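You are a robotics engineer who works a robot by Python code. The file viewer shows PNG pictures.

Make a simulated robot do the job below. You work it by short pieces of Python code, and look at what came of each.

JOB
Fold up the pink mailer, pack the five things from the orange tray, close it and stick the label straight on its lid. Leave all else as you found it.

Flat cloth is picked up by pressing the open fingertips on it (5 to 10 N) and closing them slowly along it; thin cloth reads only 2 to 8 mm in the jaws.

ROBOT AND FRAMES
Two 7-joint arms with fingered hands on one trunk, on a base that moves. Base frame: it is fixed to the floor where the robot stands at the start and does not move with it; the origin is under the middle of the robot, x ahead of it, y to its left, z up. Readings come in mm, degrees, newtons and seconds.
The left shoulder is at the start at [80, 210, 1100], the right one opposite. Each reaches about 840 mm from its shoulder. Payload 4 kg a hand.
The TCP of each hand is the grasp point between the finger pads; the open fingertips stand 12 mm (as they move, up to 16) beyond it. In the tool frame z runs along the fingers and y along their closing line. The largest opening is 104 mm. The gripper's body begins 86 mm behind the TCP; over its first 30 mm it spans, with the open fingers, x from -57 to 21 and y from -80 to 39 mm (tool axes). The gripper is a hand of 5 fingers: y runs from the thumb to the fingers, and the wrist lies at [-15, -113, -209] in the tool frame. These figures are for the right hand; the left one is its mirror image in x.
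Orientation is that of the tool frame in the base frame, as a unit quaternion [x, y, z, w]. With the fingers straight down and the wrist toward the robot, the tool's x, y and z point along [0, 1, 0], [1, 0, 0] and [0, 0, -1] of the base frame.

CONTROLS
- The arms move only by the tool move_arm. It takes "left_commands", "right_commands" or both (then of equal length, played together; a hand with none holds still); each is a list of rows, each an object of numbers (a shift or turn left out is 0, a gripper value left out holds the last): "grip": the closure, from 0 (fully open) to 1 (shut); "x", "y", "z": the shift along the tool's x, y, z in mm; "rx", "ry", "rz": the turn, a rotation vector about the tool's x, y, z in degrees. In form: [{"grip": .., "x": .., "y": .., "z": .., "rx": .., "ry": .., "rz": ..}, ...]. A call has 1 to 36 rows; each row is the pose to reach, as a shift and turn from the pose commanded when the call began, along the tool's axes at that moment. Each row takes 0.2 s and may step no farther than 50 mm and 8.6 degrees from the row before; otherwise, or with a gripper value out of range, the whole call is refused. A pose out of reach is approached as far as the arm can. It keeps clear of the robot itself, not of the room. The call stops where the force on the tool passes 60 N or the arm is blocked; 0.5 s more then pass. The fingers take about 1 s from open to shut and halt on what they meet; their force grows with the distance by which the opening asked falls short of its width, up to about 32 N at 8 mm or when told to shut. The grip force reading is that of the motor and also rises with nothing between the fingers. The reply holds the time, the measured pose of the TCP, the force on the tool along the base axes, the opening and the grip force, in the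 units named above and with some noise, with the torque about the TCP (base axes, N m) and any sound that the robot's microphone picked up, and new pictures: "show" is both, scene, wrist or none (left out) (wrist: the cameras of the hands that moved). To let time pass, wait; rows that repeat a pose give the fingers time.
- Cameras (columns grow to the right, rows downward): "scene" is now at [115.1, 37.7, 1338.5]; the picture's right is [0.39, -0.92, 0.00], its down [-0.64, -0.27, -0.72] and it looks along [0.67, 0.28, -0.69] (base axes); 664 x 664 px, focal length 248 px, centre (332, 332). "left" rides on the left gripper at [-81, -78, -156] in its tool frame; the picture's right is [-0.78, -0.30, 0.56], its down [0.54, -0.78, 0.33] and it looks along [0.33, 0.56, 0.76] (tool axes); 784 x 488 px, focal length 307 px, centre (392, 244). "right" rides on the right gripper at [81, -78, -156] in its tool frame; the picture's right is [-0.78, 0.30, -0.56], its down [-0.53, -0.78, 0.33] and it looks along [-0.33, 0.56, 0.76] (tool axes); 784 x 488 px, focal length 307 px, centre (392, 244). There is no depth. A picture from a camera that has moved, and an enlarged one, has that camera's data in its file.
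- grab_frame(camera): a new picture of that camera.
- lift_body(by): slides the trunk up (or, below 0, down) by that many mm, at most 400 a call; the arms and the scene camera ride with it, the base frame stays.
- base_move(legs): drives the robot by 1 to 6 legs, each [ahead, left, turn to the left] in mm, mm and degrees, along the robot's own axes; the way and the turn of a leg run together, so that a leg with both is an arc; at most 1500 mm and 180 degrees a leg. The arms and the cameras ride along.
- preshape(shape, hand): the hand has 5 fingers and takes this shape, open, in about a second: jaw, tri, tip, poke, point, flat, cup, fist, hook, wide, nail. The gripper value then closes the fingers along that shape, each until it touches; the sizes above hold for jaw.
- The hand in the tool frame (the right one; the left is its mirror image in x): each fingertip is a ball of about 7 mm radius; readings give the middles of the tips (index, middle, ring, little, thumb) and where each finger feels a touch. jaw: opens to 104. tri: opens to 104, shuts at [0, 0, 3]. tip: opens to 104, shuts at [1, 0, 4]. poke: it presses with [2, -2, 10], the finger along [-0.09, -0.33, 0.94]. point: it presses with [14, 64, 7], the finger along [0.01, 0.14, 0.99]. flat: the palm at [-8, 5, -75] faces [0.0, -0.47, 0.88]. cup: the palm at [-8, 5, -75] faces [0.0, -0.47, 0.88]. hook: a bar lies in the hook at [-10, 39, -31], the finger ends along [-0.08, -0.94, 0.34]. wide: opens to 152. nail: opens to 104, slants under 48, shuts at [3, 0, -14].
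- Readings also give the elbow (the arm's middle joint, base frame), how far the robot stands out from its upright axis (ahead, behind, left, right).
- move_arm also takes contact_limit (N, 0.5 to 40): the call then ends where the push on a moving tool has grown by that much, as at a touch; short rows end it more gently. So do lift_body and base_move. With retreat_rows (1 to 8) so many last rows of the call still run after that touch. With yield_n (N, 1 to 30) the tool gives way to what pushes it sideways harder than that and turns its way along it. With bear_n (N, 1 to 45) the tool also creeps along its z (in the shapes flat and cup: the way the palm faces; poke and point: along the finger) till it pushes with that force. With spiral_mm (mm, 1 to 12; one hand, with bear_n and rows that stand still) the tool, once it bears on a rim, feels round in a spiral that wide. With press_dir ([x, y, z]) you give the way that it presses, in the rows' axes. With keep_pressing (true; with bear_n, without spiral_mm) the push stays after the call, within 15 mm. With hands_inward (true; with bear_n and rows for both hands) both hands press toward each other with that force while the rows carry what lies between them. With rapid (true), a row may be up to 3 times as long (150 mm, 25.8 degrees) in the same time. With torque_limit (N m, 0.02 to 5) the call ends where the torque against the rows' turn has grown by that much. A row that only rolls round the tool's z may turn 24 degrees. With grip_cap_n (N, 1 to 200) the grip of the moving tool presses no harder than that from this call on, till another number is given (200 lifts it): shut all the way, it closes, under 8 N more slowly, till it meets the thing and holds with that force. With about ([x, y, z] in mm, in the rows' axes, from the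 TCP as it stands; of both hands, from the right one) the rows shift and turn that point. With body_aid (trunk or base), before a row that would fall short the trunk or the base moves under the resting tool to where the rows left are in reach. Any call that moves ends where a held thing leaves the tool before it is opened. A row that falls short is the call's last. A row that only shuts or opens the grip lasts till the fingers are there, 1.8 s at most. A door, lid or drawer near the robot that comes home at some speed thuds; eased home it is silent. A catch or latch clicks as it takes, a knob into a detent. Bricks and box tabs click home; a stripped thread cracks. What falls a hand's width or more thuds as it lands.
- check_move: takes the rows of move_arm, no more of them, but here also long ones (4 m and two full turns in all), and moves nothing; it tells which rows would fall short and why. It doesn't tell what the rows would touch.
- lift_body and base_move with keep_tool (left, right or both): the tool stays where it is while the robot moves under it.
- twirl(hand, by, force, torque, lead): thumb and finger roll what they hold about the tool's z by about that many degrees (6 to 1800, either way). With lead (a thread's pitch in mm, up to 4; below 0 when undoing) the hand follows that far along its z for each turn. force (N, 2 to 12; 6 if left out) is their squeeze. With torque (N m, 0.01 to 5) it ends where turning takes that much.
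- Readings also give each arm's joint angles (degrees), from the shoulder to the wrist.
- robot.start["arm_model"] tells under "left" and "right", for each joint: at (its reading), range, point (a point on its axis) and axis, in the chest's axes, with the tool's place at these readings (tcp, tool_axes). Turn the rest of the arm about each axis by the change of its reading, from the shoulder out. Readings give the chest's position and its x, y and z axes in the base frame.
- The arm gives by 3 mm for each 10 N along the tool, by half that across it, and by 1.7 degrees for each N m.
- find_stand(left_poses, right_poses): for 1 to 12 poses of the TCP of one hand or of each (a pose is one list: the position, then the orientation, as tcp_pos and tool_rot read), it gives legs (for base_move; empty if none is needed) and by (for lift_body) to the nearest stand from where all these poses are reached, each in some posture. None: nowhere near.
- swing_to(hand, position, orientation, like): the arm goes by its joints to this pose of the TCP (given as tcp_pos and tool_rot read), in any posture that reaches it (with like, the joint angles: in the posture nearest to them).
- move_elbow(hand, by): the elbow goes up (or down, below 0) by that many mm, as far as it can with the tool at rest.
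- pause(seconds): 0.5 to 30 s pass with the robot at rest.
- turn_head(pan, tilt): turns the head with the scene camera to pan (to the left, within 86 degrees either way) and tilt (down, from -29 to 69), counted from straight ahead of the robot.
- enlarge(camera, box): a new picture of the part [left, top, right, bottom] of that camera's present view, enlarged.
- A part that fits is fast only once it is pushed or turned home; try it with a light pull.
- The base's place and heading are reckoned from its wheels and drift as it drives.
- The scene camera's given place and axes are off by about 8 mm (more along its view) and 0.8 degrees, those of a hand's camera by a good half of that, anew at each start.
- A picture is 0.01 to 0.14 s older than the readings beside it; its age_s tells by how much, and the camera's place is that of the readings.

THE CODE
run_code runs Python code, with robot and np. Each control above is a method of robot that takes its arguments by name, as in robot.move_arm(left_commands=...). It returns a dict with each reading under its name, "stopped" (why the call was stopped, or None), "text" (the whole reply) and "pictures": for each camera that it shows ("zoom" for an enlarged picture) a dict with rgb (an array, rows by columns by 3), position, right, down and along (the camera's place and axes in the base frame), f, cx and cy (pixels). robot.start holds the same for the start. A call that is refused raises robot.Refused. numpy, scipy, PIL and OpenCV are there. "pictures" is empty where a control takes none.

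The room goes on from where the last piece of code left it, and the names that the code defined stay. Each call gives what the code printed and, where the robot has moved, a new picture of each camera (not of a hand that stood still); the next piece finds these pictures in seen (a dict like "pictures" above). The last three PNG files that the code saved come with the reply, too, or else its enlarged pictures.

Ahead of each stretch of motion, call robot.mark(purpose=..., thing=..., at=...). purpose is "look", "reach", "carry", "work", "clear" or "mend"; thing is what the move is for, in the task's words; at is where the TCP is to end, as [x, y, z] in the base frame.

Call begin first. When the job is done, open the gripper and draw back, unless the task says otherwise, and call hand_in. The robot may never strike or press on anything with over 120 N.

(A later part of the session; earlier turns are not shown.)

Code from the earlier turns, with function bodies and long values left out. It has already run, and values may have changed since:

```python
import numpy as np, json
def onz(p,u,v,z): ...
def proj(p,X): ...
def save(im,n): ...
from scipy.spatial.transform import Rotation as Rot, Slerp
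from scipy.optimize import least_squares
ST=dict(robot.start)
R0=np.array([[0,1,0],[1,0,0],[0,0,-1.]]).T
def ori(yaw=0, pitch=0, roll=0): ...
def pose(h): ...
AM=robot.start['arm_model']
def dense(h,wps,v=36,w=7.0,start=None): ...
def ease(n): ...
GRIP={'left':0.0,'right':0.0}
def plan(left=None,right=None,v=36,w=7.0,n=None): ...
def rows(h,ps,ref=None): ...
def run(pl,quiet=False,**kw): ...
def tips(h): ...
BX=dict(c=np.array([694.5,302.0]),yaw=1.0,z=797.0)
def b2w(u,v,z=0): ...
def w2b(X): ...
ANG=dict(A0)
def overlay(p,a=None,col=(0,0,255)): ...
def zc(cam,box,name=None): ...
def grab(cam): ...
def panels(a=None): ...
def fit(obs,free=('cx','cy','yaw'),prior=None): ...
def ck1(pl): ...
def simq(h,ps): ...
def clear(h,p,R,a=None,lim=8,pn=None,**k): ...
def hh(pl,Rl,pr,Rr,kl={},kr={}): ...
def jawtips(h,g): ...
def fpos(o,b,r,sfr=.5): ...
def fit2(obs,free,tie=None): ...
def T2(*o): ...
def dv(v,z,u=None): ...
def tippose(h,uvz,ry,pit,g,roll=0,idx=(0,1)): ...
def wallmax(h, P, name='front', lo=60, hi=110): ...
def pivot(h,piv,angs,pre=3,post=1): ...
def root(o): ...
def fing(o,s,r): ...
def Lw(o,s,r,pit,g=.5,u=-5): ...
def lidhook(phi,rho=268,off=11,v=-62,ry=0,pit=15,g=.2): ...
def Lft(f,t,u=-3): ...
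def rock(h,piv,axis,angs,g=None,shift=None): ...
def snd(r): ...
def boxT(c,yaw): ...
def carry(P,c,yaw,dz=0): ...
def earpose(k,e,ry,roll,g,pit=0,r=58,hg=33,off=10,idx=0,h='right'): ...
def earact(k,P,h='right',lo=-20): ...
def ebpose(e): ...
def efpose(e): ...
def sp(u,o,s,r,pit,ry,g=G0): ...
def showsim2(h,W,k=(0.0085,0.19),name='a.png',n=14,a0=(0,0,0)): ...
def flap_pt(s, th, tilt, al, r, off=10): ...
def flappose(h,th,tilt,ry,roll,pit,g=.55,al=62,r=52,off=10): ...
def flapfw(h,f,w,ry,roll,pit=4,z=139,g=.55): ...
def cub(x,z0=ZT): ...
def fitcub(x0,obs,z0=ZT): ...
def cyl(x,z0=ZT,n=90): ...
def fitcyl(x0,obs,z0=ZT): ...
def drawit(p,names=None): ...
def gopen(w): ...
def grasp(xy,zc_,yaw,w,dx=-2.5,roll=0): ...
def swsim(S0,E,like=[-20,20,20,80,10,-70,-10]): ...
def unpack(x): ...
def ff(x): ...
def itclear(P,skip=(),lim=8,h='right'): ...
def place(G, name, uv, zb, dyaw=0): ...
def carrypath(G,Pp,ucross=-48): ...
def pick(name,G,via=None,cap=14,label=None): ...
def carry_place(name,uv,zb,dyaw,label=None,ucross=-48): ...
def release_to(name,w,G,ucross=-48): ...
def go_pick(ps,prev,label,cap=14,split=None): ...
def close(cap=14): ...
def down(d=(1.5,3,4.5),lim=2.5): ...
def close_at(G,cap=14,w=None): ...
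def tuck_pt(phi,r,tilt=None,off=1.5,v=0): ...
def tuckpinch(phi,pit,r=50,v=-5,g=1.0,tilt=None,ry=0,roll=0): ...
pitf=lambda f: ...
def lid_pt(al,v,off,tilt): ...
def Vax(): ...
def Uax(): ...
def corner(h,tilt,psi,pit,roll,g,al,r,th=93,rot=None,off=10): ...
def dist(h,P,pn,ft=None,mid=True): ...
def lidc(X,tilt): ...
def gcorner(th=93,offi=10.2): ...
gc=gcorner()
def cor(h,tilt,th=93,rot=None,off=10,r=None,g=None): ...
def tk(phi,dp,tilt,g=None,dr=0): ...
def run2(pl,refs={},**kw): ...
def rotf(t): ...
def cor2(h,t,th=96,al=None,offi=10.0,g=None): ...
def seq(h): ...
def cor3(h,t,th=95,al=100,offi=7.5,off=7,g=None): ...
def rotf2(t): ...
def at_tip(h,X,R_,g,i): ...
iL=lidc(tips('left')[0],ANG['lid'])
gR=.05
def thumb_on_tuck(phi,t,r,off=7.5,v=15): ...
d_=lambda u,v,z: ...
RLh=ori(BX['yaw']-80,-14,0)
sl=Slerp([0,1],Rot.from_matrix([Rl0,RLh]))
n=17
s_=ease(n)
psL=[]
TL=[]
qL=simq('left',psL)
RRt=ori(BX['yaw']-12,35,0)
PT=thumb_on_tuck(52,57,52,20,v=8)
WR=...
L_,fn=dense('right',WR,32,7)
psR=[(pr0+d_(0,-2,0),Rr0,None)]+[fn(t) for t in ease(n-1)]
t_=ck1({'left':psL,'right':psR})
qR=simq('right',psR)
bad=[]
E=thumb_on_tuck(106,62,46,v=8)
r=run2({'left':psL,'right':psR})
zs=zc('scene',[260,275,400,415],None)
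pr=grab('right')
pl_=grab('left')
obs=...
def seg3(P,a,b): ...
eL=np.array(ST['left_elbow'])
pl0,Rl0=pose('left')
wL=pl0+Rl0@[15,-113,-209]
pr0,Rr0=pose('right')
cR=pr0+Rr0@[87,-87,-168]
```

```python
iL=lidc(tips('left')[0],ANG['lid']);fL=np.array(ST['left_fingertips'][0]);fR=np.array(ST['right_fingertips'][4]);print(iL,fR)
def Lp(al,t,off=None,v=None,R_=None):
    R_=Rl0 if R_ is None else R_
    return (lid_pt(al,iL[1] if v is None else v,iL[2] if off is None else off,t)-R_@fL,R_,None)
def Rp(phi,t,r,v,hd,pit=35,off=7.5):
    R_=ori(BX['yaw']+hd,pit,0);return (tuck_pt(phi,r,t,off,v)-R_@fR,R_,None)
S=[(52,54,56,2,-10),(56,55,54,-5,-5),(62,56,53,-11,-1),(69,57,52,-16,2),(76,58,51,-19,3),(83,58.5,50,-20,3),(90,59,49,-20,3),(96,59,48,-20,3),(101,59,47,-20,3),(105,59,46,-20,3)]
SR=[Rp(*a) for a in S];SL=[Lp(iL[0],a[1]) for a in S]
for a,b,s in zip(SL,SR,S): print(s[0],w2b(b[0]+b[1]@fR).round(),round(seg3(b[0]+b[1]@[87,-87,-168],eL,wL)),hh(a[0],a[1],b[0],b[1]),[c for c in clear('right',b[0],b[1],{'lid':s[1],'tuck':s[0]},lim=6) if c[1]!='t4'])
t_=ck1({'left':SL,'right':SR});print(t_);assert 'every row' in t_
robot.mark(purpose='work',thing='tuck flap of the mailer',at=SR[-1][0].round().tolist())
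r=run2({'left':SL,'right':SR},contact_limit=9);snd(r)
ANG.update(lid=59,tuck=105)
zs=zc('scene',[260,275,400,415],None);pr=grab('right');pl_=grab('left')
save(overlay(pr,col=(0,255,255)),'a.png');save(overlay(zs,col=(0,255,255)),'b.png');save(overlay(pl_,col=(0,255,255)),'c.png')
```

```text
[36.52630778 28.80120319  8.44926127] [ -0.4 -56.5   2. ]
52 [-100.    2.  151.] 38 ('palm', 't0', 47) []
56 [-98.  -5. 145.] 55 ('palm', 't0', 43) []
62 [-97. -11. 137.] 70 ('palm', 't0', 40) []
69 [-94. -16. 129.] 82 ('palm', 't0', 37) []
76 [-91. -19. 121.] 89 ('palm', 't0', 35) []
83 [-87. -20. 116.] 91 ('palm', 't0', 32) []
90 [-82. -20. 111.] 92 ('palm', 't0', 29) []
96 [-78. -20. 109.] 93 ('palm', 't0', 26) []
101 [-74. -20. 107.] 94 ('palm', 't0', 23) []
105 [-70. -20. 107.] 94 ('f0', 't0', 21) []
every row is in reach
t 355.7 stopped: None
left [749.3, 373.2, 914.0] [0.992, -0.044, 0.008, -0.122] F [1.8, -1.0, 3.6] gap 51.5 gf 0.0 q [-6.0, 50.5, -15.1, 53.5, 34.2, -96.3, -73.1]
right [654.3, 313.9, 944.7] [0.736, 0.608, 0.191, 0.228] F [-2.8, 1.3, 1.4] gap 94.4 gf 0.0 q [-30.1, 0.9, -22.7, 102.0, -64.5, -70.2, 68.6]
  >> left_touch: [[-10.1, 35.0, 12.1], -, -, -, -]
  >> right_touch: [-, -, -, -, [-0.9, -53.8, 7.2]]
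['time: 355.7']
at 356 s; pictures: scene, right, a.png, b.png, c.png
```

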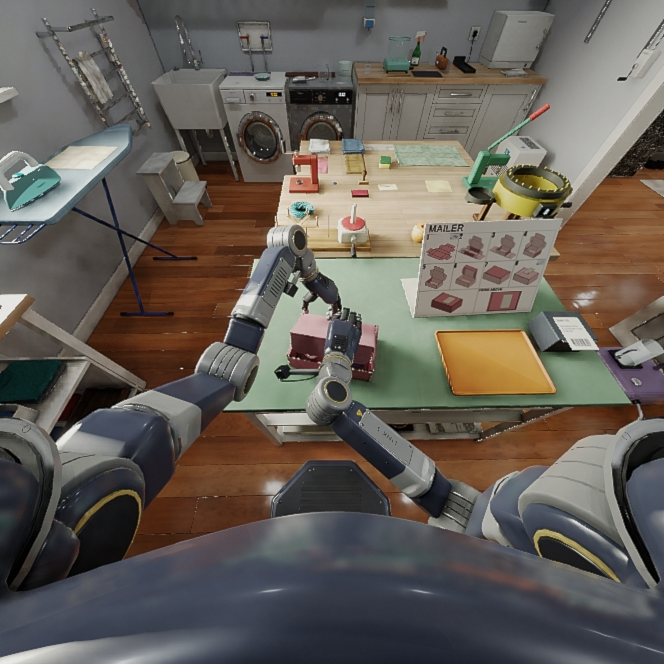

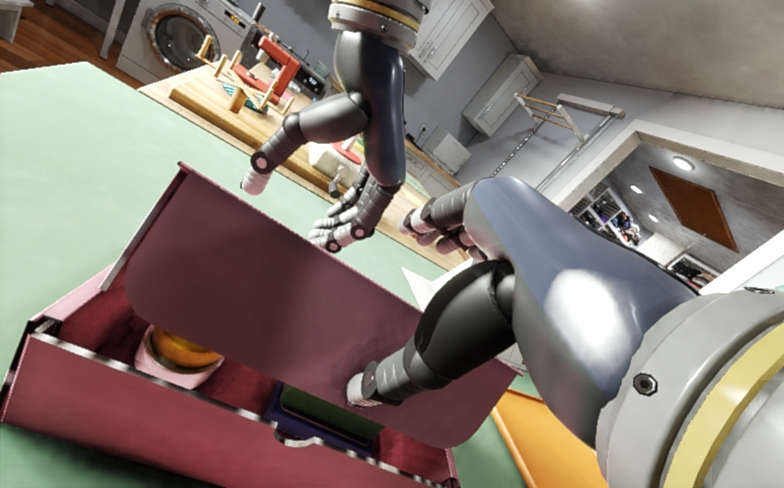

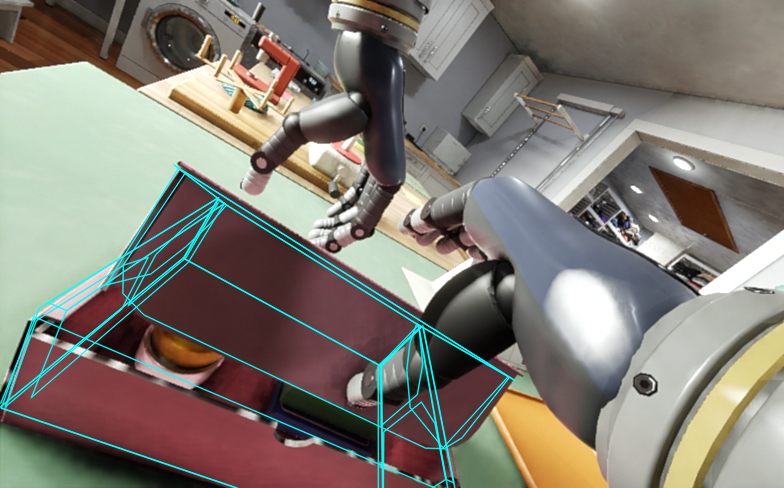

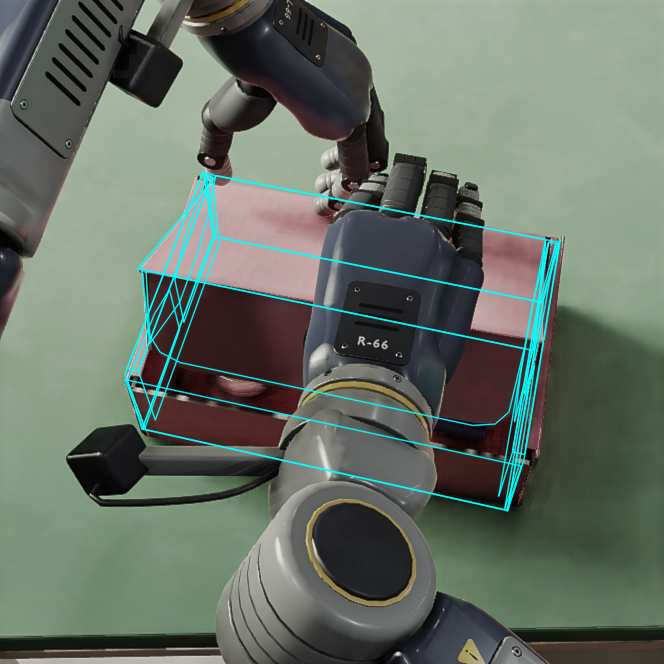

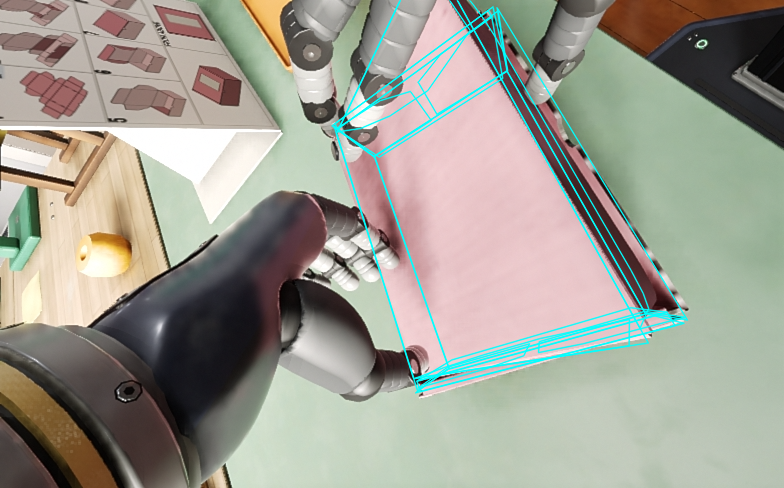

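```python
obs=[(pr,'lid',2,180,165),(pr,'front',2,33,336),(pr,'front',1,1,420),(pr,'dL',4,103,289),(pr,'lid',3,522,376),(pr,'tuck',5,447,448),(pr,'sR',0,452,450),
(pl_,'lid',2,650,339),(pl_,'lid',1,422,381),(pl_,'back',3,339,128),(pl_,'front',2,687,312),(pl_,'tuck',3,656,301),
(zs,'front',0,511,509),(zs,'front',1,144,434),(zs,'lid',2,140,270),(zs,'lid',3,532,341),(zs,'front',3,534,459),(zs,'front',2,128,384)]
fit(obs,free=('cx','cy','yaw','lid','tuck'))
iL=lidc(tips('left')[0],ANG['lid']);fL=np.array(ST['left_fingertips'][0]);fR=np.array(ST['right_fingertips'][4]);pl0,Rl0=pose('left');pr0,Rr0=pose('right')
o=tuck_pt(ANG['tuck'],0,off=0);X=tips('right')[4];tr=(X-o)@(tuck_pt(ANG['tuck'],1,off=0)-o);toff=(X-o)@(tuck_pt(ANG['tuck'],0,off=1)-o);tv=w2b(X)[1]
print(iL,tr,toff,tv,'tip',w2b(tuck_pt(ANG['tuck'],67,off=0)))
for t in (62,65,68,71,74): print(t,w2b(tuck_pt(ANG['tuck'],67,t,off=0)).round(),w2b(tuck_pt(ANG['tuck'],tr-(t-59)*1.1,t,off=toff)).round())
```

```text
{'cx': 683.6, 'cy': 325.4, 'yaw': -11.9, 'lid': 57.7, 'tuck': 101.9} res [ 0.7  4.1  1.5  2.5  3.3  8.5 19.6  1.3  2.6  6.2  2.9  8.   1.2  1.3
  0.6  3.8  4.5  1.1]
[35.10947743 28.7008764   8.37372861] 49.791482840834696 6.172115098295561 -18.6 tip [-71.9   0.   89. ]
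62 [-73.   0.  78.] [-73.  -0.  99.]
65 [-73.  -0.  70.] [-74.   0.  95.]
68 [-72.   0.  62.] [-74.  -0.  90.]
71 [-72.  -0.  54.] [-74.   0.  85.]
74 [-70.   0.  46.] [-74.  -0.  80.]
at 356 s; pictures: none, as the robot has not moved
```

```python
zd=zc('scene',[515,290,615,390],'a.png')
zk=zc('scene',[420,215,560,325],'b.png')
print(zd['position'],zd['f'])
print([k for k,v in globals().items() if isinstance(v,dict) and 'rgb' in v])
import glob;print(sorted(glob.glob('*.png'))[-30:],len(glob.glob('*.png')))
```

```text
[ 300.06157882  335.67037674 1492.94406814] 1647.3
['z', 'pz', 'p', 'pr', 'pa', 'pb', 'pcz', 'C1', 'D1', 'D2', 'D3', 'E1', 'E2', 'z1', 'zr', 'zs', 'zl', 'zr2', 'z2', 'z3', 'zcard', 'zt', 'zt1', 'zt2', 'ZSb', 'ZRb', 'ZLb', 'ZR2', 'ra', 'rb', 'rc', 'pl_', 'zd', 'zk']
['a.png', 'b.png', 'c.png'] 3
at 356 s; pictures: a.png, b.png
```

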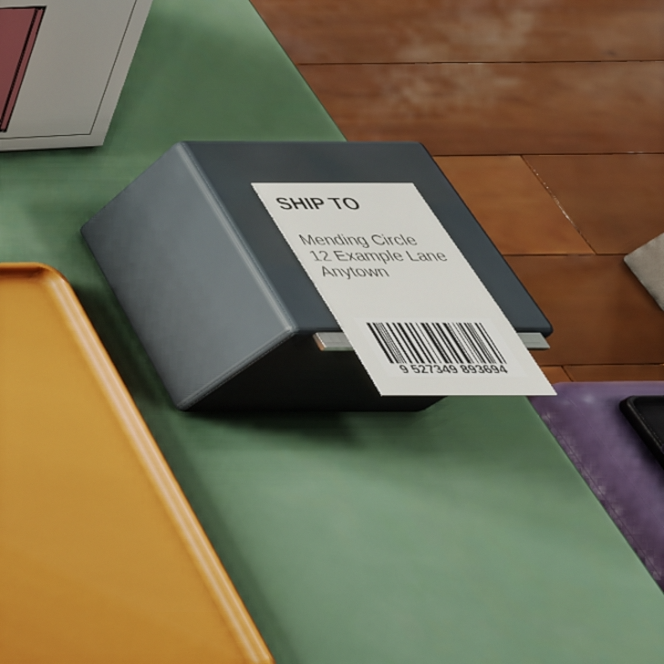

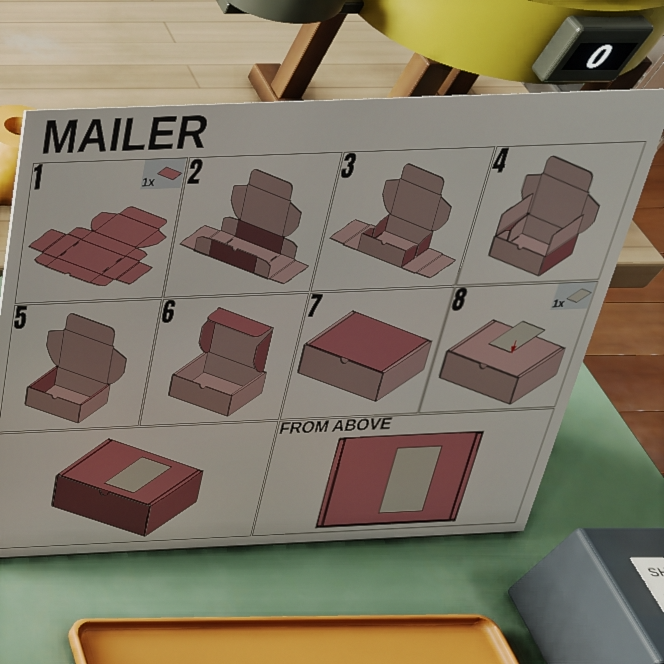

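```python
b1=onz(zd,81,235,800.4);b2=onz(zd,181,411,800.4);print(b1,b2)
for b,uv in((b1,(180,142)),(b2,(297,332))):
    s=least_squares(lambda z:proj(zd,[b[0],b[1],z[0]])-uv,[880]);print(s.x,s.fun)
for ztop in (885,890,895):
    L4=np.array([onz(zd,*q,ztop) for q in [(251.5,183),(412,183),(557,395),(382,396)]])
    print(ztop,L4.round(1).tolist(),[round(np.linalg.norm(L4[i]-L4[(i+1)%4]),1) for i in range(4)])
    print([onz(zd,*q,ztop).round(0).tolist() for q in [(180,142),(420,142),(553,333),(297,332),(314,334),(319,347),(548,346)]])
for k in ('ra','rb','rc','zt','zt1','zt2','ZR2','ZRb'): print(k,globals()[k]['position'].round(),globals()[k]['along'].round(2),proj(globals()[k],L4.mean(0)).round())
```

```text
[ 790.2 -338.9  800.4] [ 686.4 -341.8  800.4]
[874.65724763] [3.21151572 3.6813226 ]
[872.91495075] [-0.23274561 -0.3396495 ]
885 [[760.1, -349.1, 885.0], [760.3, -424.1, 885.0], [647.3, -424.0, 885.0], [646.7, -348.6, 885.0]] [np.float64(75.0), np.float64(113.0), np.float64(75.4), np.float64(113.4)]
[[784.0, -327.0, 885.0], [785.0, -441.0, 885.0], [678.0, -441.0, 885.0], [679.0, -329.0, 885.0], [678.0, -336.0, 885.0], [671.0, -334.0, 885.0], [672.0, -435.0, 885.0]]
890 [[756.3, -343.4, 890.0], [756.6, -417.9, 890.0], [644.5, -417.7, 890.0], [643.8, -343.0, 890.0]] [np.float64(74.5), np.float64(112.1), np.float64(74.7), np.float64(112.5)]
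[[780.0, -322.0, 890.0], [781.0, -435.0, 890.0], [675.0, -434.0, 890.0], [676.0, -323.0, 890.0], [675.0, -330.0, 890.0], [668.0, -329.0, 890.0], [669.0, -428.0, 890.0]]
895 [[752.5, -337.8, 895.0], [752.8, -411.6, 895.0], [641.6, -411.5, 895.0], [641.0, -337.3, 895.0]] [np.float64(73.8), np.float64(111.2), np.float64(74.2), np.float64(111.5)]
[[776.0, -316.0, 895.0], [777.0, -428.0, 895.0], [672.0, -428.0, 895.0], [672.0, -318.0, 895.0], [672.0, -324.0, 895.0], [665.0, -323.0, 895.0], [666.0, -422.0, 895.0]]
ra [ 607.  -39. 1092.] [ 0.54 -0.37 -0.76] [1453.  703.]
rb [ 607.  -39. 1092.] [ 0.54 -0.37 -0.76] [1502.  183.]
rc [ 607.  -39. 1092.] [ 0.54 -0.37 -0.76] [1337.  242.]
zt [ 297.  337. 1495.] [ 0.56 -0.01 -0.83] [725. 142.]
zt1 [ 297.  337. 1495.] [ 0.56 -0.01 -0.83] [1308.   27.]
zt2 [ 297.  337. 1495.] [ 0.56 -0.01 -0.83] [891.  27.]
ZR2 [ 444.   37. 1096.] [ 0.77  0.16 -0.61] [1402. 1241.]
ZRb [ 444.   37. 1096.] [ 0.77  0.16 -0.61] [1177. 1460.]
at 356 s; pictures: none, as the robot has not moved
```

```python
def pl7(P): return [float(x) for x in np.r_[P[0],Rot.from_matrix(P[1]).as_quat()]]
GL=(np.array([662,-397,876.]),ori(0,62,0));GLp=(np.array([610,-397,905.]),ori(0,62,0));GLu=(np.array([640,-397,960.]),ori(0,62,0))
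PLc=(b2w(-42,0,125),ori(BX['yaw'],62,0));PLd=(b2w(-90,0,110),ori(BX['yaw'],62,0))
LP=(b2w(50,33,90),RLh)
for rp in ([GL,GLp,GLu],[GL,GLp,GLu,PLc,PLd]):
    r=robot.find_stand(right_poses=[pl7(P) for P in rp]);print({k:v for k,v in r.items() if k in('legs','by')},r['text'][:400])
r=robot.find_stand(right_poses=[pl7(P) for P in [GL,GLp,GLu,PLc,PLd]],left_poses=[pl7(LP)]);print(r['text'][:400])
print({k:ST[k] for k in ST if 'stand' in k or 'chest' in k or 'base' in k})
for j in range(7): print(np.round(AM['right']['point'][j]),np.round(AM['right']['axis'][j],2))
```

```text
{'legs': [[0.0, -150.0, 0.0]], 'by': -200.0} legs: [[0.0, -150.0, 0.0]]
by: -200.0
{'legs': [[0.0, -75.0, 0.0]], 'by': -400.0} legs: [[0.0, -75.0, 0.0]]
by: -400.0
legs: [[0.0, -150.0, 0.0], [0.0, 0.0, -30.0]]
by: -200.0
{'stands out': [620.0, 270.0, 281.0, 298.0], 'chest position': [198.3, 333.3, 1266.9], 'chest axes': [[1.0, 0.002, -0.0018], [-0.002, 1.0, 0.0], [0.0018, 0.0, 1.0]], 'left fingertips at the last pose, as now bent (base frame)': [[571.0, 391.0, 912.0], [588.0, 396.0, 913.0], [602.0, 403.0, 916.0], [614.0, 417.0, 925.0], [553.0, 469.0, 853.0]]}
[  78. -212.   70.] [ 0.  0. -1.]
[  78. -212.   -0.] [ 0.88 -0.47  0.  ]
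[ 113. -147.  -52.] [ 0.38  0.72 -0.58]
[ 182.   -2. -189.] [ 0.74 -0.62 -0.28]
[216.  -4. -96.] [0.45 0.14 0.88]
[308.  24.  83.] [ 0.13 -0.99  0.09]
[351.  25.  27.] [ 0.6  0.  -0.8]
at 356 s; pictures: scene
```

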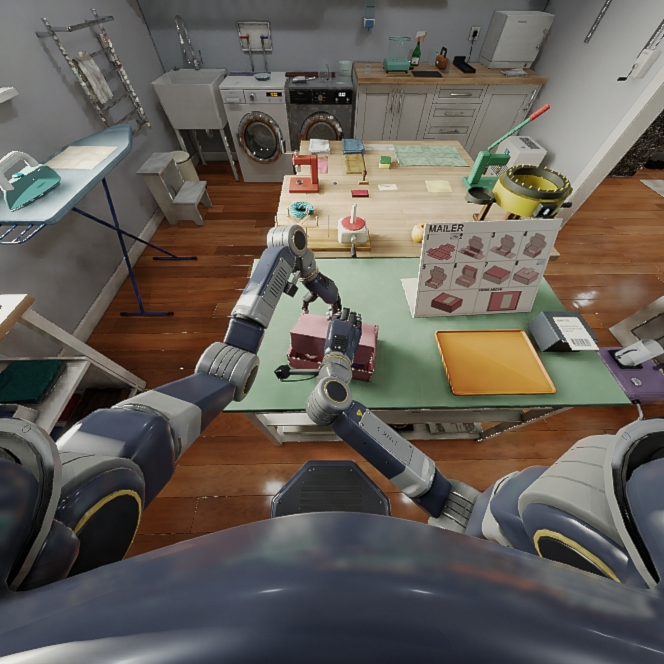

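```python
def Rq(phi,t,r): return (tuck_pt(phi,r,t,toff,tv)-Rr0@fR,Rr0,None)
SR=[Rq(*a) for a in [(102.5,60,48),(103,62.5,45.5),(103,65,43),(102.5,67.5,41),(102,70,38.5)]]
e=SR[-1];RRd=ori(-4,42,0)
WR=[(e[0]+d_(-16,-3,8),Rr0,gR),(e[0]+d_(-36,-50,36),Rr0,.15),(np.array([575,170,990.]),ori(-6,39,0),.35),(np.array([560,60,990.]),RRd,.45)]
GRIP['right']=gR;L_,fn=dense('right',WR,34,7,start=e[:2]);print(L_)
SR+=[fn(t) for t in ease(12)]
LT=[(35,60),(35,62.5),(35,65),(35,67.5),(35,70.5),(35,72),(36,73),(39,74),(45,75),(54,76.5),(65,78),(77,79.5),(89,81),(100,82.5),(108,84),(113,85.5),(115,87)]
SL=[Lp(al,t,off=np.interp(al,[35,70],[iL[2],7.5]),v=np.interp(al,[35,115],[iL[1],8])) for al,t in LT]
t_=ck1({'left':SL,'right':SR});print(t_,simq('right',SR)[-1],simq('left',SL)[-1]);bad=[]
for i,(a,b,lt) in enumerate(zip(SL,SR,LT)):
    a_={'lid':lt[1],'tuck':102 if i<5 else 95};ftr=jawtips('right',b[2] or gR);d=hh(a[0],a[1],b[0],b[1],{},{'ft':ftr})
    c=[c for c in clear('right',b[0],b[1],a_,lim=6,ft=ftr) if c[:2]!=('tuck','t4')];c2=[c for c in clear('left',a[0],a[1],a_,lim=3) if c[1] not in('t0',)]
    print(i,w2b(b[0]+b[1]@ftr[4]).round(),d,c,c2,round(seg3(b[0]+b[1]@[87,-87,-168],eL,wL)))
```

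```text
8.802765373808349
every row is in reach [-23. -54.  24. 131. -68.  -8.  89.] [  -5.   33.  -17.   79.   32. -103.  -66.]
0 [-72. -18. 103.] ('f0', 't0', 22) [] [] 96
1 [-72. -18.  98.] ('f0', 't0', 21) [('tuck', 'th2', 6)] [] 97
2 [-72. -18.  94.] ('f0', 't0', 21) [('tuck', 'th2', 5)] [] 99
3 [-73. -18.  90.] ('f0', 't0', 21) [('tuck', 'th2', 5)] [] 102
4 [-74. -18.  86.] ('f0', 't0', 20) [('front', 't4', 5), ('tuck', 'th2', 4)] [] 104
5 [-84. -20.  90.] ('f0', 't0', 29) [] [] 103
6 [-97. -27. 101.] ('palm', 't0', 43) [] [] 105
7 [-104.  -54.  117.] ('palm', 't0', 64) [] [] 128
8 [-107.  -81.  130.] ('palm', 't0', 84) [] [] 156
9 [-108. -109.  141.] ('palm', 't0', 104) [] [] 187
10 [-107. -139.  151.] ('palm', 't0', 125) [] [('lid', 't1', 3)] 220
11 [-105. -168.  157.] ('palm', 't0', 146) [] [('lid', 't1', 2)] 254
12 [-103. -197.  158.] ('palm', 't0', 168) [] [('lid', 't1', 2)] 285
13 [-100. -226.  158.] ('palm', 't0', 192) [] [('lid', 't1', 1)] 315
14 [ -96. -256.  158.] ('palm', 't0', 218) [] [('lid', 't1', 1)] 346
15 [ -92. -278.  159.] ('palm', 't0', 239) [] [('lid', 't1', 0)] 370
16 [ -90. -288.  159.] ('palm', 't0', 249) [] [('lid', 't1', 0)] 380
at 356 s; pictures: scene
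```

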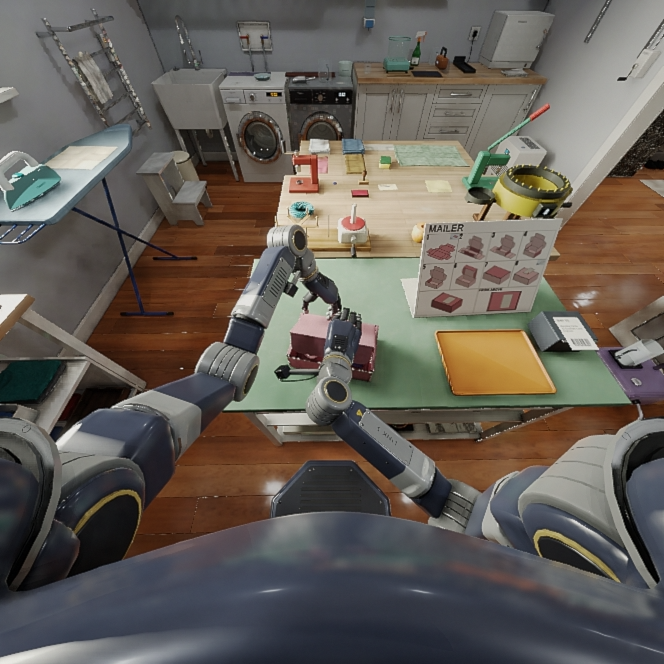

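```python
SR=SR[:5]
WR=[(e[0]+d_(-16,-3,8),Rr0,gR),(e[0]+d_(-30,-40,34),Rr0,.2),(np.array([603,205,975.]),ori(-9,36,0),.5)]
GRIP['right']=gR;L_,fn=dense('right',WR,34,7,start=e[:2]);SR+=[fn(t) for t in ease(9)];SR+=[SR[-1]]*(len(SL)-len(SR))
t_=ck1({'left':SL,'right':SR});print(t_,simq('right',SR)[-1]);bad=[]
for i,(a,b,lt) in enumerate(zip(SL,SR,LT)):
    a_={'lid':lt[1],'tuck':102 if i<5 else 95};ftr=jawtips('right',b[2] or gR);d=hh(a[0],a[1],b[0],b[1],{},{'ft':ftr})
    c=[c for c in clear('right',b[0],b[1],a_,lim=4,ft=ftr) if c[0]!='tuck' or i>5]
    if c or d[2]<18: bad.append((i,c,d))
print(bad);assert 'every row' in t_ and not bad
robot.mark(purpose='work',thing='lid of the mailer',at=SL[-1][0].round().tolist())
r=run2({'left':SL,'right':SR});snd(r)
print(lidc(tips('left')[0],87))
ANG.update(lid=87,tuck=88)
zs=zc('scene',[265,285,405,425],'b.png');pr=grab('right');pl_=grab('left')
```

```text
every row is in reach [-27. -24. -11. 125. -63. -53.  61.]
[]
t 359.6 stopped: None
left [658.1, 372.5, 903.8] [0.992, -0.042, 0.008, -0.12] F [3.7, 0.0, 10.5] gap 50.8 gf 0.0 q [-4.7, 33.5, -16.6, 79.5, 32.4, -103.0, -66.1]
right [604.5, 205.5, 974.3] [0.721, 0.619, 0.2, 0.238] F [0.0, 0.6, -0.2] gap 51.2 gf 0.1 q [-26.8, -24.6, -10.5, 124.7, -63.3, -51.7, 61.1]
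  >> left_touch: [[-10.2, 33.1, 12.1], -, -, -, -]
['time: 359.6']
[114.59913545  10.32713708   9.91349002]
at 360 s; pictures: scene, right, left, b.png
```

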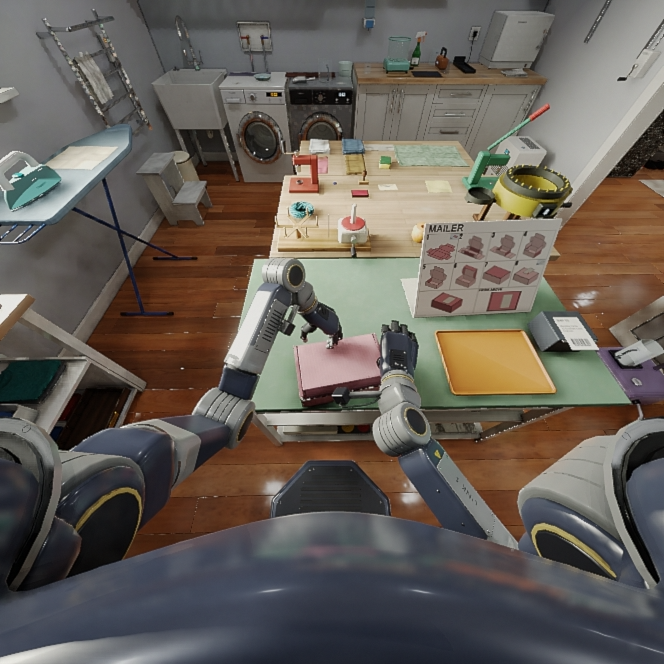

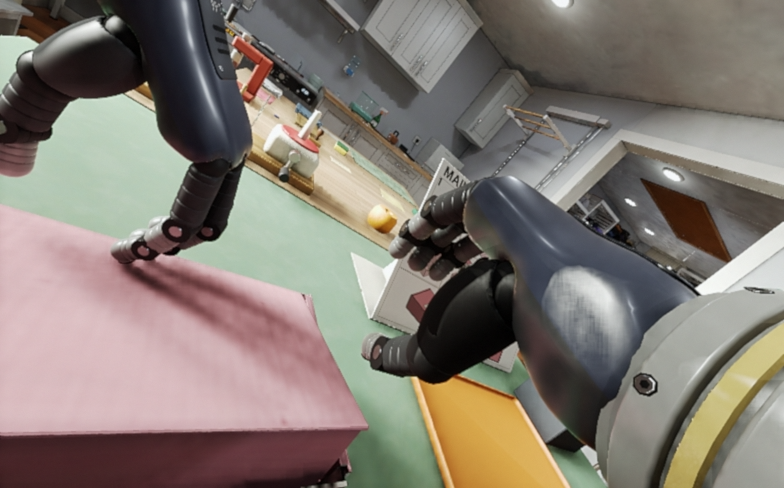

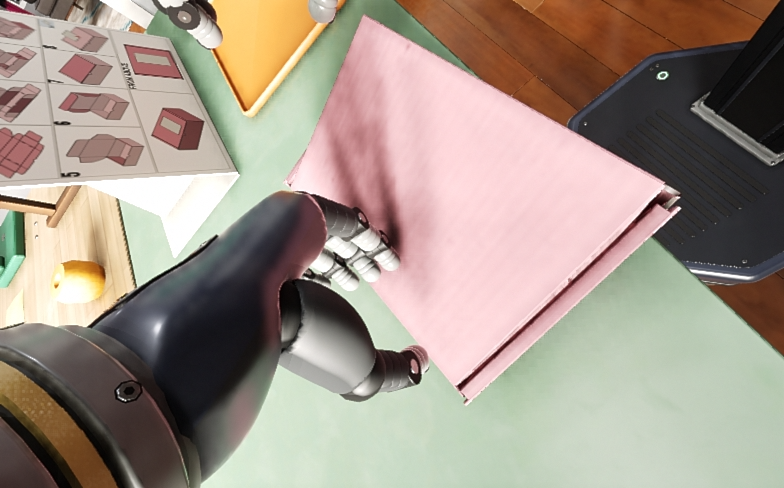

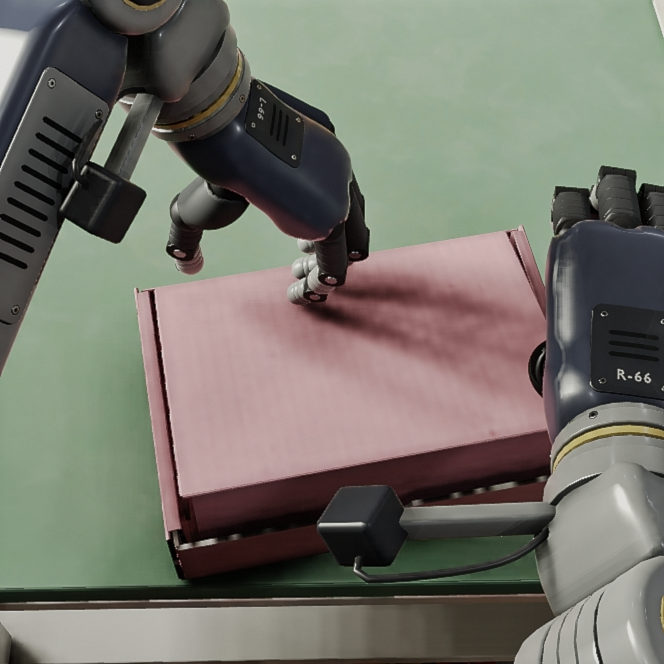

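```python
BX['c']=np.array([600,335.]);BX['yaw']=10.;ANG.update(lid=77,tuck=92)
obs=[(pr,'lid',3,367,428),(pr,'back',3,312,296),(pr,'front',3,348,484),
(pl_,'lid',2,664,186),(pl_,'lid',3,363,15),(pl_,'lid',1,459,386),(pl_,'back',2,467,402),(pl_,'back',3,286,183),(pl_,'front',2,679,197),
(zs,'front',1,183,578),(zs,'lid',2,180,496),(zs,'lid',1,155,290),(zs,'back',2,137,290),(zs,'back',3,523,228),(zs,'lid',0,505,232),(zs,'front',2,174,546)]
fit(obs,free=('cx','cy','yaw','lid'))
save(overlay(pr,col=(0,255,255)),'a.png');save(overlay(zs,col=(0,255,255)),'b.png');save(overlay(pl_,col=(0,255,255)),'c.png')
print(lidc(tips('left')[0],ANG['lid']),panels()['base'].round(),onz(zs,100,592,800.4),onz(zs,500,584,800.4))
```

```text
{'cx': 605.8, 'cy': 307.5, 'yaw': 10.9, 'lid': 75.7} res [3.2 4.6 2.9 1.  1.4 1.9 3.9 3.1 1.5 2.6 1.4 0.5 3.1 3.3 0.6 0.3]
[30.20859608 26.5127364   7.91701435] [[551. 176. 803.]
 [705. 205. 803.]
 [660. 439. 803.]
 [506. 410. 803.]] [501.3 458.8 800.4] [506.2 224.5 800.4]
at 360 s; pictures: a.png, b.png, c.png
```

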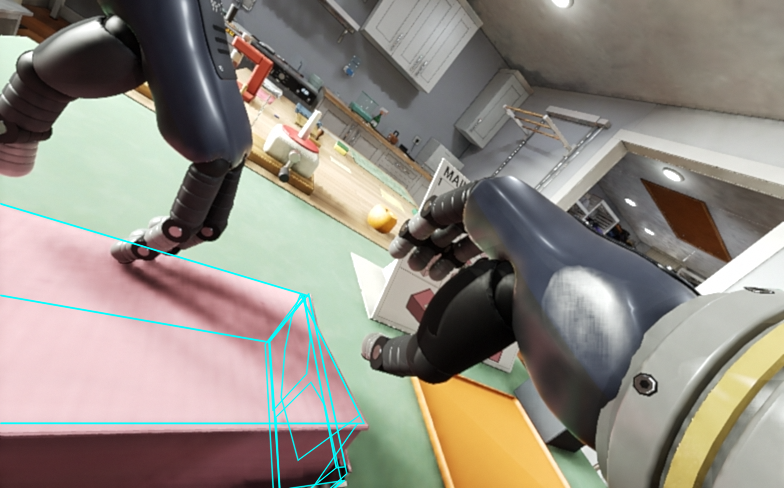

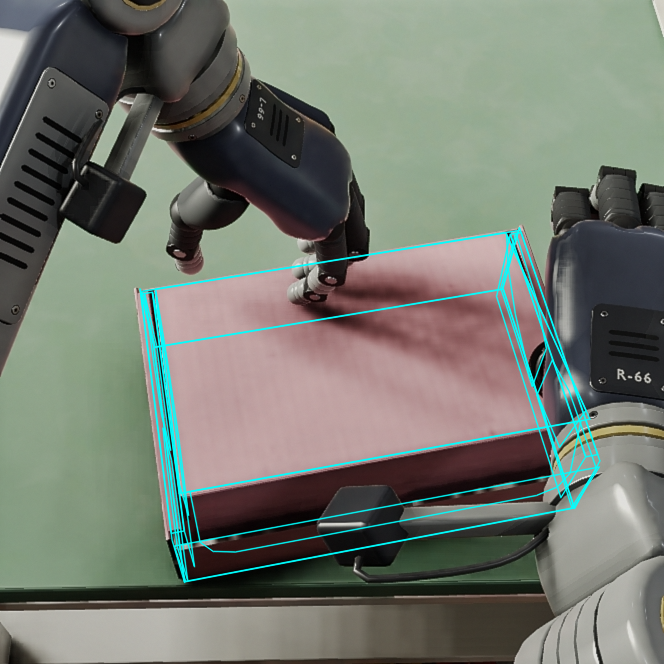

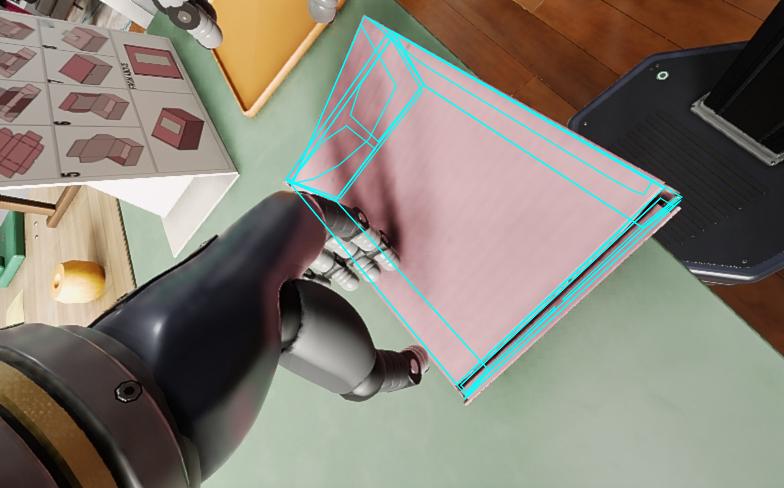

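```python
pl0,Rl0=pose('left');fL=np.array(ST['left_fingertips'][0]);iL=lidc(tips('left')[0],ANG['lid']);t0=ANG['lid']
# the commanded pose lies about 3 mm under the measured one while the finger presses
CL=(pl0+np.array([-.6,0,-3.0]),Rl0)
W=[Lp(30,t0,12,26),Lp(38,t0,16,24),Lp(62,t0,19,16),Lp(92,t0,19,7),Lp(116,t0,16,1),Lp(122,t0,10,0)]
top=W[-1][0];zend=803.4+79.6-(Rl0@fL)[2]
ps=W+[(np.r_[top[:2]+Uax()[:2]*k*.6,z],Rl0,None) for k,z in enumerate(np.linspace(top[2]-6,zend,6))]
t_=robot.check_move(left_commands=rows('left',ps,CL))['text'];print(t_[:100],simq('left',ps)[-1]);pr0,Rr0=pose('right')
for a in ps: print(w2b(a[0]+Rl0@fL).round(),hh(a[0],a[1],pr0,Rr0))
```

```text
every row is in reach
left fingertips at the last pose, as now bent (base frame): [[569.0, 300.0, 88 [ -10.   23.  -20.   93.   29. -102.  -57.]
[51. 26. 92.] ('palm', 't0', 101)
[45. 24. 98.] ('palm', 'f0', 97)
[ 22.  16. 107.] ('palm', 'f0', 82)
[ -7.   7. 114.] ('cam', 'cam', 59)
[-31.   1. 117.] ('cam', 'cam', 42)
[-38.  -0. 112.] ('cam', 'cam', 34)
[-38.  -0. 106.] ('cam', 'cam', 31)
[-38.  -0. 101.] ('cam', 'cam', 29)
[-37.  -0.  96.] ('cam', 'cam', 27)
[-37.  -0.  90.] ('cam', 'cam', 25)
[-36.  -0.  85.] ('cam', 'cam', 23)
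[-35.  -0.  80.] ('cam', 'cam', 22)
at 360 s; pictures: scene
```

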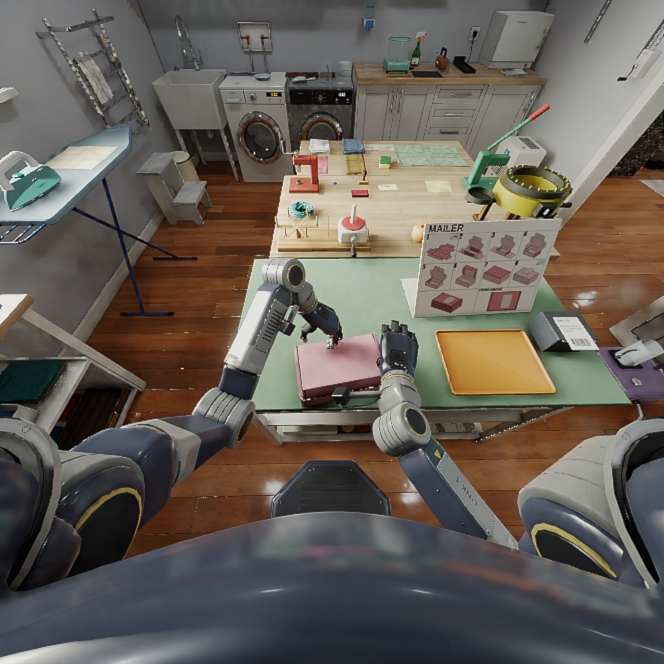

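```python
W=[Lp(30,t0,12,26),Lp(38,t0,16,25),Lp(62,t0,19,22),Lp(92,t0,19,20),Lp(116,t0,16,18),Lp(122,t0,10,18)]
top=W[-1][0]
dn=[(np.r_[top[:2]+Uax()[:2]*k*.6,z],Rl0,None) for k,z in enumerate(np.linspace(top[2]-7,zend,5))]
robot.mark(purpose='work',thing='lid of the mailer',at=dn[-1][0].round().tolist())
r=run2({'left':W+dn},{'left':CL});snd(r)
print(w2b(tips('left')[0]))
zs=zc('scene',[265,295,405,435],'b.png');pr=grab('right');pl_=grab('left')
```

```text
t 362.2 stopped: None
left [572.5, 349.3, 894.9] [0.991, -0.046, 0.006, -0.123] F [-1.0, 0.0, 3.6] gap 51.5 gf 0.1 q [-7.9, 21.0, -19.6, 95.6, 29.1, -104.4, -58.4]
  >> left_touch: [[-9.5, 34.1, 12.3], -, -, -, -]
['time: 362.2']
[-39.4  19.   79.6]
at 362 s; pictures: scene, left, b.png
```

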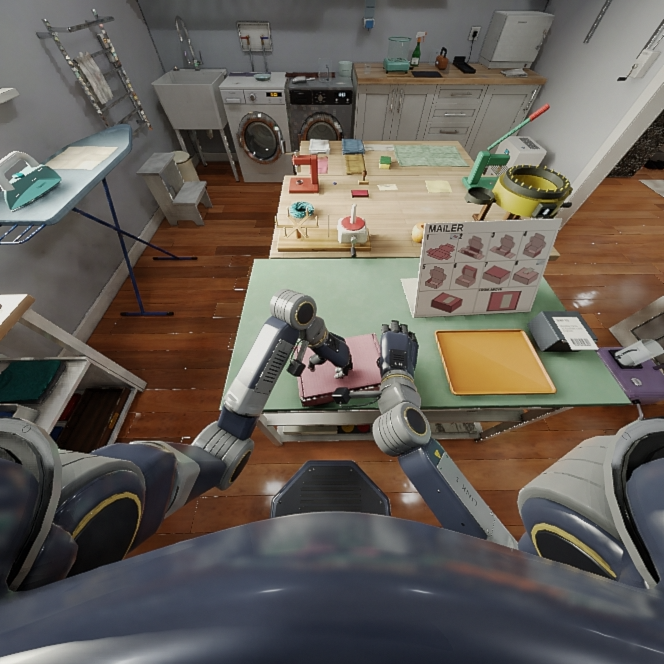

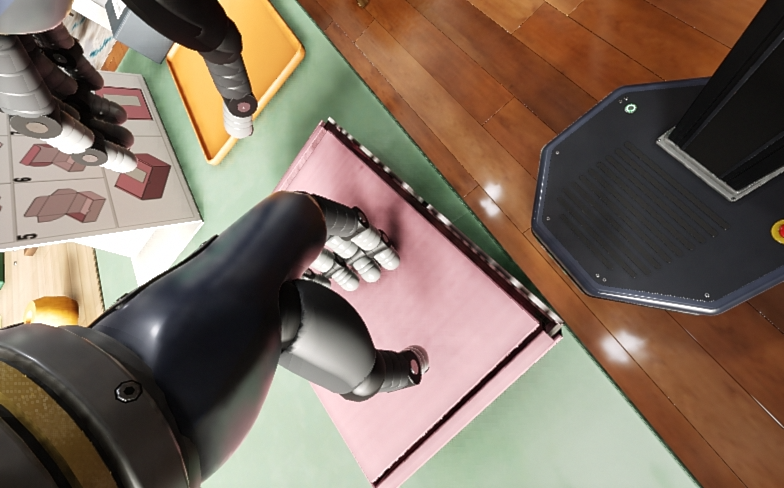

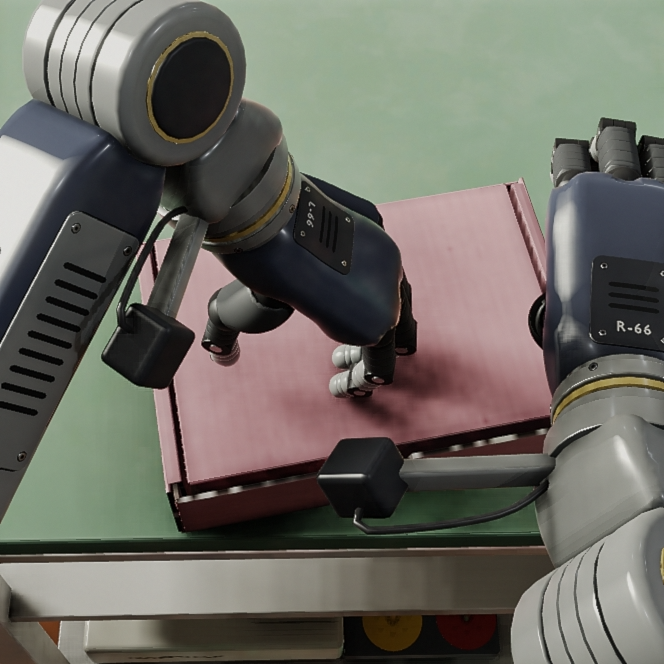

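```python
z1=zc('left',[480,270,600,390],'a.png');z2=zc('scene',[292,385,322,415],'b.png');pr=grab('right');save(pr['rgb'],'c.png')
```

```text
at 362 s; pictures: a.png, b.png, c.png
```

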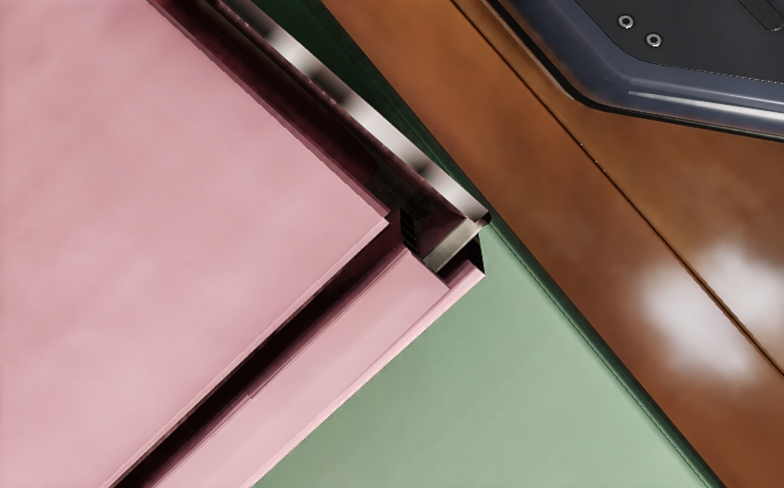

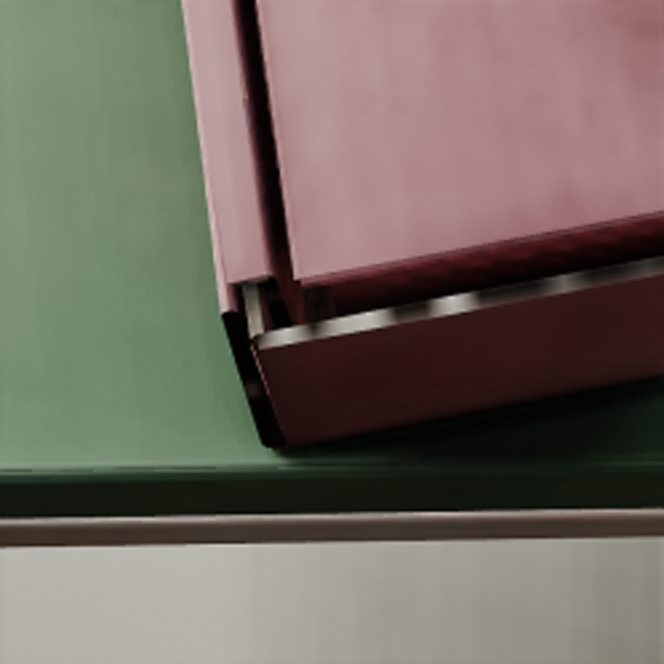

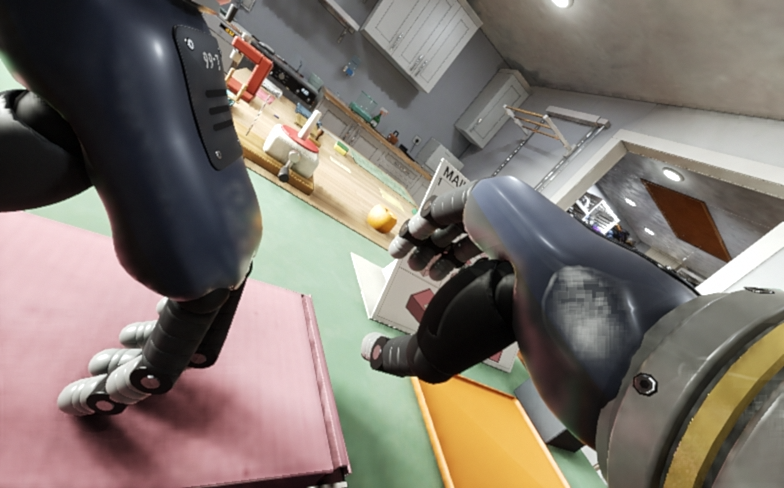

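```python
pl0,Rl0=pose('left');GRIP['left']=gc
Lw=(np.array([715,465,985.]),ori(-80,-6,0),gc)
ps=plan(left=[(pl0+[0,0,22],Rl0,gc),(pl0+[40,35,66],Slerp([0,1],Rot.from_matrix([Rl0,Lw[1]]))(.4).as_matrix(),gc),Lw],v=34)['left']
t_=ck1({'left':ps});print(t_,len(ps),simq('left',ps)[-1]);assert 'every row' in t_
robot.mark(purpose='clear',thing='lid of the mailer',at=Lw[0].round().tolist())
r=run({'left':ps});snd(r)
zs=zc('scene',[275,310,395,430],None);pr=grab('right');pl_=grab('left');ANG['lid']=89.5
save(overlay(pr,col=(0,255,255)),'a.png');save(zs['rgb'],'b.png');save(overlay(pl_,col=(0,255,255)),'c.png')
```

```text
every row is in reach 9 [   6.   44.   -7.   77.   38. -110.  -65.]
t 364.6 stopped: None
left [715.1, 464.5, 984.5] [0.995, 0.089, -0.005, -0.054] F [0.1, 0.2, -0.8] gap 51.5 gf 0.0 q [6.1, 43.2, -7.0, 78.0, 38.0, -110.4, -63.8]
['time: 364.6']
at 365 s; pictures: scene, left, a.png, b.png, c.png
```

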